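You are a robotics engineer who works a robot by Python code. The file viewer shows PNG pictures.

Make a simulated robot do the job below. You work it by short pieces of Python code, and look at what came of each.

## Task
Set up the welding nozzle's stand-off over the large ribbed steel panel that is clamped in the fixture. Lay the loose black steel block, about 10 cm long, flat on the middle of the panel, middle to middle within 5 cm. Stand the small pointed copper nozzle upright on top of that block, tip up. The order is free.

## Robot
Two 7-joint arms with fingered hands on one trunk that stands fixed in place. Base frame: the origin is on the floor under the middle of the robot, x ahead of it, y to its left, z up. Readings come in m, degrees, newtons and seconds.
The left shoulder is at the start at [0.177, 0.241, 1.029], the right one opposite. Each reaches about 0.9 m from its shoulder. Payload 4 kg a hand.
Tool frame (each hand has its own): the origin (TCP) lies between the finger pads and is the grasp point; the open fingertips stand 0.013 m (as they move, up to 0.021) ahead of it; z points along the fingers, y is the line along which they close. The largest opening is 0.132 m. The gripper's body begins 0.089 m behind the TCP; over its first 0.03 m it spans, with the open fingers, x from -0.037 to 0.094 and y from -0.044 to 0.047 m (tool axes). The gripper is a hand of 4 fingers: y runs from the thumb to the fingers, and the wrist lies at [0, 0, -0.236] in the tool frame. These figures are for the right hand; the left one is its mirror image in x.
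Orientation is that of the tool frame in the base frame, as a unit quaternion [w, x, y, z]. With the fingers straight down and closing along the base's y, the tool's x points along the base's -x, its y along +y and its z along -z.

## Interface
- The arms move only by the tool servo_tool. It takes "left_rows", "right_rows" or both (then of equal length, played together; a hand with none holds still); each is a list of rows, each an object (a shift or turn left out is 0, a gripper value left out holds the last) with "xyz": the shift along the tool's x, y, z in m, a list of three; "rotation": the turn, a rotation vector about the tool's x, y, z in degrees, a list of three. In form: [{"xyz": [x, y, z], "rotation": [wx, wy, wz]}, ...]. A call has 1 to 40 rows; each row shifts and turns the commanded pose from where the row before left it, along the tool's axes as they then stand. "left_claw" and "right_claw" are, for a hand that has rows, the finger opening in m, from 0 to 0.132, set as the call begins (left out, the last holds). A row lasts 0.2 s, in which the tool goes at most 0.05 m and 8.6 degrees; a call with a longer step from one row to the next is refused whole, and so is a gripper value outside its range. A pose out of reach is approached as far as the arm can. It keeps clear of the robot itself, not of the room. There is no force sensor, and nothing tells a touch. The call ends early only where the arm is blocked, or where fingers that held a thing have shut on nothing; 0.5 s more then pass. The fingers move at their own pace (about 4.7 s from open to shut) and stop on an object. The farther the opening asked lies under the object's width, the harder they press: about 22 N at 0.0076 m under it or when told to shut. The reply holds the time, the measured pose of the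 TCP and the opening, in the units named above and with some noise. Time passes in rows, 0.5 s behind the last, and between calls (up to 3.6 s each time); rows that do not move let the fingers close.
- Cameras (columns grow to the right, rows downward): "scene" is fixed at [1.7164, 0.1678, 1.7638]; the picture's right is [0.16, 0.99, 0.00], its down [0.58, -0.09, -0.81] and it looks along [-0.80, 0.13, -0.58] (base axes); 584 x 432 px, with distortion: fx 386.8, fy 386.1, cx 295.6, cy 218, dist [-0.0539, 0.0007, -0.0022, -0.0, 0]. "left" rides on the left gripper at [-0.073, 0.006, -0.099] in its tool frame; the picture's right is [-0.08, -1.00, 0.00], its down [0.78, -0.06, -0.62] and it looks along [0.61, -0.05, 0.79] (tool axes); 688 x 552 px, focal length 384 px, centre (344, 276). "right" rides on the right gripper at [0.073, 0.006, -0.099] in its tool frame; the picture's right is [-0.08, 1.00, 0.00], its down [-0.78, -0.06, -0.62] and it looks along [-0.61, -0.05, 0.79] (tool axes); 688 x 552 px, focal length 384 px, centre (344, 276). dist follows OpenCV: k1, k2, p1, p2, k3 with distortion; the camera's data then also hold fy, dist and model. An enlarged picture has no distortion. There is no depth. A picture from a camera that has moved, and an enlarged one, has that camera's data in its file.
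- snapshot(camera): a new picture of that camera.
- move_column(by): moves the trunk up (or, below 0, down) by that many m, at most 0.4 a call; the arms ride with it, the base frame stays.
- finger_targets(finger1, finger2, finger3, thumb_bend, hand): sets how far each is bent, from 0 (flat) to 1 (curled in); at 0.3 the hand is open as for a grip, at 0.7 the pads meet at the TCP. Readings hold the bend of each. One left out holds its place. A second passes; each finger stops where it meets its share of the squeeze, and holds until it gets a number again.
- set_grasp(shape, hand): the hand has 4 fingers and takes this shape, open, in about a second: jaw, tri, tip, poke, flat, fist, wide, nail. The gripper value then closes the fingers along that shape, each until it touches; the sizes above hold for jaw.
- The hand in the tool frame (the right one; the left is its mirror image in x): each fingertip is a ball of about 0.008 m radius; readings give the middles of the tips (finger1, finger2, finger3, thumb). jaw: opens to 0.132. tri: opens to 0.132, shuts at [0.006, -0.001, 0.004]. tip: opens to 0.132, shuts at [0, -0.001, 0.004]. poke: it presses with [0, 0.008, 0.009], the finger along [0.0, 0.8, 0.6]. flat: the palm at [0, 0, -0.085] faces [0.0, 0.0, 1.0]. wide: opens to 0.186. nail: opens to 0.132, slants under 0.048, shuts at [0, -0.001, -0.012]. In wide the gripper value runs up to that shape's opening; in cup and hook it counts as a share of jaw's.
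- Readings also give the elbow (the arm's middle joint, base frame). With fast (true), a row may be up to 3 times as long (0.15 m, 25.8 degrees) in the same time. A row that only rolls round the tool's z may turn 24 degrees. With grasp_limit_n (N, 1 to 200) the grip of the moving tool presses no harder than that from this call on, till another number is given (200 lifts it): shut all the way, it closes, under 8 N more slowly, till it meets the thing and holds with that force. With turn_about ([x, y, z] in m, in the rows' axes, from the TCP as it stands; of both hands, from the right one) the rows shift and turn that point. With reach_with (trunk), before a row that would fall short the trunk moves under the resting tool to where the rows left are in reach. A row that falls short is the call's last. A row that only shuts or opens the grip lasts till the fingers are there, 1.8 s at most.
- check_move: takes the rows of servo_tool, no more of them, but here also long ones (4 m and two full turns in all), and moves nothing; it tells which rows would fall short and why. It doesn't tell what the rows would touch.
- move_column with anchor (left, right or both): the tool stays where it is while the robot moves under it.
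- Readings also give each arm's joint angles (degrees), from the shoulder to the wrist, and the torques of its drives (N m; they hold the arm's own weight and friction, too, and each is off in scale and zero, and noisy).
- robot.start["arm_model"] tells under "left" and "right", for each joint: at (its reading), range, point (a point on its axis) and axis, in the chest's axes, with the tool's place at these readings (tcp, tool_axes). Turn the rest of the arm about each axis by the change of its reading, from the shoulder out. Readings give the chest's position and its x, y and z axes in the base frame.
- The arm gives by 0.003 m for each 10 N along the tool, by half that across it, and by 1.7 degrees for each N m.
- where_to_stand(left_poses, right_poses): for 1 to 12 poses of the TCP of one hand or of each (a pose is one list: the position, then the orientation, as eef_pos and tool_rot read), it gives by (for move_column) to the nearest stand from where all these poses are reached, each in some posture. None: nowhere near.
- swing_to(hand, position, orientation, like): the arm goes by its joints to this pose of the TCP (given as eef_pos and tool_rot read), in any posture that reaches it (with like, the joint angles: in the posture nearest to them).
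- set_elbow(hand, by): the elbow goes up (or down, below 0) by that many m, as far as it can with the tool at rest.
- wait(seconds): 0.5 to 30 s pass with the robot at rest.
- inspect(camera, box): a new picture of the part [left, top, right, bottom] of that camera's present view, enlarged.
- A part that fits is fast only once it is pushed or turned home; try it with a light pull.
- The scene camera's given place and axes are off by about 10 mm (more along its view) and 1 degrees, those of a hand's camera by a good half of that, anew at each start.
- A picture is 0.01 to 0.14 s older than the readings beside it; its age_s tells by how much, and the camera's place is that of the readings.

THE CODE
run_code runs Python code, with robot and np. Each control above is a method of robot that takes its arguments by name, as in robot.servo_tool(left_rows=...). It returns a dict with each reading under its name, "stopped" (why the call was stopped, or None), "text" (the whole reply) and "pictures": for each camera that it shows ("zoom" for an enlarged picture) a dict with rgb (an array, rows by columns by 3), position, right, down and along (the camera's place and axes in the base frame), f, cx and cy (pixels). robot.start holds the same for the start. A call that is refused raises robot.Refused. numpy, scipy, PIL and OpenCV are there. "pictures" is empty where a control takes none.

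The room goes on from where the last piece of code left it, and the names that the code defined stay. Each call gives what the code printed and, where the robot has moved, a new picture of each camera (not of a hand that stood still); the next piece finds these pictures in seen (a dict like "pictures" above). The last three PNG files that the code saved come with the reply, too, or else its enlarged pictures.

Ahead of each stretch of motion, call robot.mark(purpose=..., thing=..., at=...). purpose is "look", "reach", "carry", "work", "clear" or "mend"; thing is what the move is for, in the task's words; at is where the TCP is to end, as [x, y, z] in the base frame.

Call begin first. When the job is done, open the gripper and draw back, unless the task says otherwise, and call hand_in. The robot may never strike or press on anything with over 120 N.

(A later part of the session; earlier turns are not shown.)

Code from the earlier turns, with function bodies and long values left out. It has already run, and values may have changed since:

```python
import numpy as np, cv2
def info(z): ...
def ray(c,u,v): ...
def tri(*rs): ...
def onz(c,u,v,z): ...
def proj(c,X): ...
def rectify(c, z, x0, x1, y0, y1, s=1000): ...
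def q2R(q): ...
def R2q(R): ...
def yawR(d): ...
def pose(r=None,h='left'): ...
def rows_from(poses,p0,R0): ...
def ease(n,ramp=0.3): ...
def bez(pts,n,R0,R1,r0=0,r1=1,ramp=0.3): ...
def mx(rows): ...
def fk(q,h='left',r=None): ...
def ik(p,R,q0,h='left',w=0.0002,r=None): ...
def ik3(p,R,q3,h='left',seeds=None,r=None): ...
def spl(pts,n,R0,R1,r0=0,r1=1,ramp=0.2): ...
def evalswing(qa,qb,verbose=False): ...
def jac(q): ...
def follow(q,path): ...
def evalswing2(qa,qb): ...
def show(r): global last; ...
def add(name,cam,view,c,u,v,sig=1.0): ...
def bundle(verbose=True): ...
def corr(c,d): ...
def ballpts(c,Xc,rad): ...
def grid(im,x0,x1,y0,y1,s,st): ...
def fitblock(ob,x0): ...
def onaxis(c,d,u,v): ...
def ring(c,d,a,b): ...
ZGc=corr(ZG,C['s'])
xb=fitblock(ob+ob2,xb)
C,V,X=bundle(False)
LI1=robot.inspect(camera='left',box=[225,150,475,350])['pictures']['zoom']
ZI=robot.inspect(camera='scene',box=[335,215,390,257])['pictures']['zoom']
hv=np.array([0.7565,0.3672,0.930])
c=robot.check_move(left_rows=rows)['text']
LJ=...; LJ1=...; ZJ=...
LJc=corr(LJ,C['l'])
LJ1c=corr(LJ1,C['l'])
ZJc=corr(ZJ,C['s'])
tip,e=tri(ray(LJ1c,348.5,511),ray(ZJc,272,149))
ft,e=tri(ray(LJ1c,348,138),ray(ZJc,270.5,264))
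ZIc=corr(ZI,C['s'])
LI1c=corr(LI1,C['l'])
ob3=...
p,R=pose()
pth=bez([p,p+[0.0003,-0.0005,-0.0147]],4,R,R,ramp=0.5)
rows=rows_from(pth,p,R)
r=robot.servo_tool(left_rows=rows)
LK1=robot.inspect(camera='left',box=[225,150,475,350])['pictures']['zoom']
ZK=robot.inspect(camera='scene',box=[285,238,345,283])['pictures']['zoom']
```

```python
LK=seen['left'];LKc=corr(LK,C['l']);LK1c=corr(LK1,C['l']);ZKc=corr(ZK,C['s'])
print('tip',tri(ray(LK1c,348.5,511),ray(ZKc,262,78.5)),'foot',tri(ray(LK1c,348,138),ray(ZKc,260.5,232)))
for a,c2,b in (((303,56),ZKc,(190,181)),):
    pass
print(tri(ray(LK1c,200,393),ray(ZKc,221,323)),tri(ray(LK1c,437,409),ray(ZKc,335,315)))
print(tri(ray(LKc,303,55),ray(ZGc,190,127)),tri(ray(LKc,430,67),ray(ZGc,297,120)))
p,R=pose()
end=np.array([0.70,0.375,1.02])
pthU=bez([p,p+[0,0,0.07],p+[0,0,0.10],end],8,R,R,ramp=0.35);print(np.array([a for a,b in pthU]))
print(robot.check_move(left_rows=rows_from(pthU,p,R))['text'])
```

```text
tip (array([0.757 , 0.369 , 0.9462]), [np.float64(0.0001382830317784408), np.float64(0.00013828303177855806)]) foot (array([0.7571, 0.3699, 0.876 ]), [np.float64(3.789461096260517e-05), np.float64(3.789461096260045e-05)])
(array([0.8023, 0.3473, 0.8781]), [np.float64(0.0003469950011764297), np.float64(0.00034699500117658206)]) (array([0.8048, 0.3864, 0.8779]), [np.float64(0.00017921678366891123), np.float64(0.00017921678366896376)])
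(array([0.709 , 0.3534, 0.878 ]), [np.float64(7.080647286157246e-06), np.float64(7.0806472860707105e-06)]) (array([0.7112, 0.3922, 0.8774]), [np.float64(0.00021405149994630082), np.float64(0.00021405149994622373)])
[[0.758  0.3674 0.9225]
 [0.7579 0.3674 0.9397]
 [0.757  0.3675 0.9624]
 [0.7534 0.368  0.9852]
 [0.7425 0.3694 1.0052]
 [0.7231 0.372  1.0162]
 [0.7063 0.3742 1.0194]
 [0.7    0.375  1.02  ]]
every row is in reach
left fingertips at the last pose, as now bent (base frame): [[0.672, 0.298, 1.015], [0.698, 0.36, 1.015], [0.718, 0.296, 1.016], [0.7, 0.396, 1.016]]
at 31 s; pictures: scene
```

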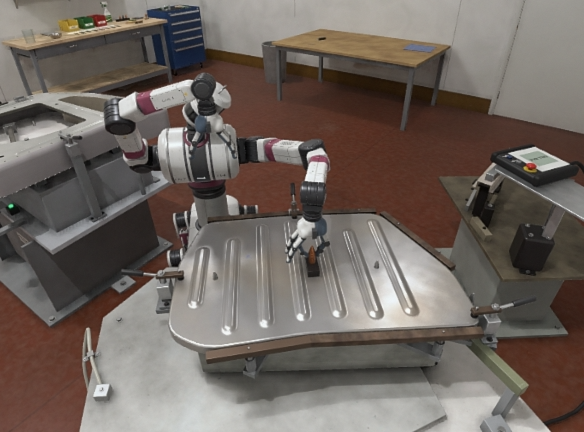

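```python
end=np.array([0.66,0.38,1.03])
robot.mark(purpose='clear',thing='copper nozzle',at=[float(v) for v in end])
r=robot.servo_tool(left_rows=[{'xyz':[0,0,0]}],left_claw=0.05);show(r)
p,R=pose()
pthU=bez([p,p+[0,0,0.08],p+[0,0,0.11],end],9,R,R,ramp=0.35);rows=rows_from(pthU,p,R)
c=robot.check_move(left_rows=rows)['text'];print(c)
if r['left_opening']>0.045 and c.startswith('every row'):
    r=robot.servo_tool(left_rows=rows,left_claw=0.10);show(r)
ZL=robot.inspect(camera='scene',box=[285,238,345,283])['pictures']['zoom']
ZM=robot.inspect(camera='scene',box=[150,180,510,400])['pictures']['zoom']
```

```text
stopped: None | t 32.3
  left_eef_pos [0.758, 0.3674, 0.9161]
  left_tool_rot [0.002, 1.0, -0.024, 0.002]
  left_opening 0.049
  left_bend [0.03, 0.55, 0.01, 0.55]
  left_fingertips [[-0.0232, 0.1007, -0.0123], [-0.0005, 0.0326, 0.0064], [0.023, 0.1016, -0.0115], [0.0002, -0.0335, 0.0041]]
  left_joint angles [140.0, 38.8, 71.8, 58.0, -73.8, -93.9, -75.6]
  left_joint torques [18.79, -2.09, 7.04, -2.71, 0.05, -0.03, 0.02]
  left_elbow [0.4482, 0.4349, 1.1195]
  chest position [0.1577, -0.0001, 1.04]
every row is in reach
left fingertips at the last pose, as now bent (base frame): [[0.631, 0.28, 1.042], [0.657, 0.347, 1.024], [0.677, 0.277, 1.042], [0.66, 0.414, 1.026]]
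stopped: None | t 34.6
  left_eef_pos [0.6596, 0.3799, 1.0311]
  left_tool_rot [0.0, 1.0, -0.025, 0.002]
  left_opening 0.0987
  left_bend [0.02, 0.4, 0.02, 0.4]
  left_fingertips [[-0.0228, 0.1016, -0.0114], [0.0, 0.058, 0.0047], [0.023, 0.1016, -0.0115], [-0.0004, -0.0599, 0.0042]]
  left_joint angles [155.4, 50.6, 74.9, 77.0, -71.1, -107.2, -66.4]
  left_joint torques [14.15, -5.76, 7.34, -3.2, 0.08, -0.09, -0.03]
  left_elbow [0.3763, 0.486, 1.1596]
  chest position [0.1596, 0.0009, 1.0378]
at 35 s; pictures: scene, left, 123_zoom.png, 124_zoom.png
```

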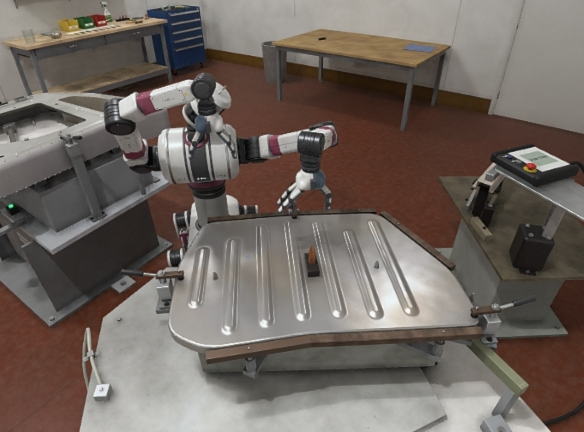

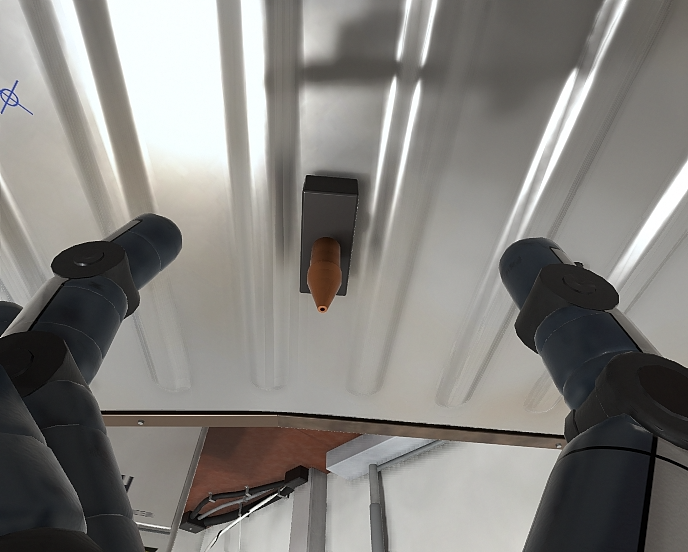

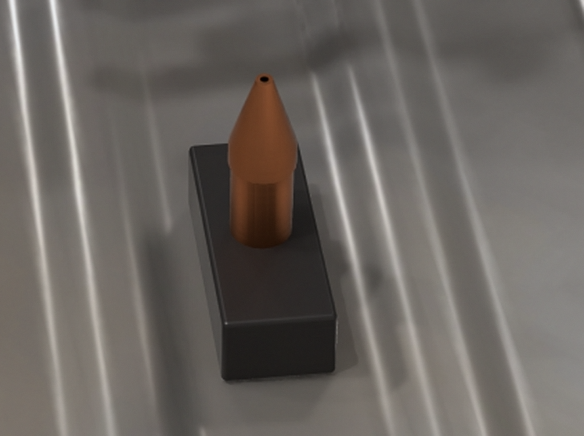

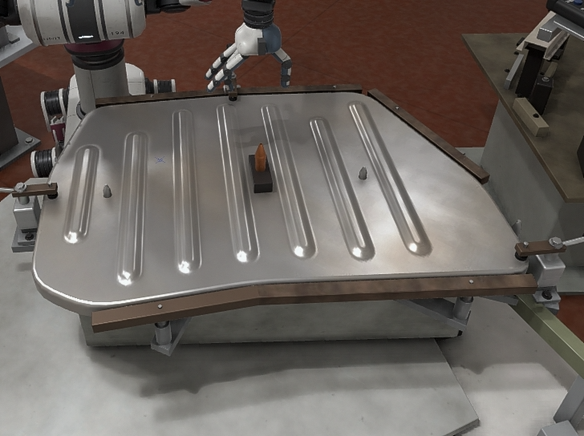

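Request:
hand_in()

```text
Handed in.
```

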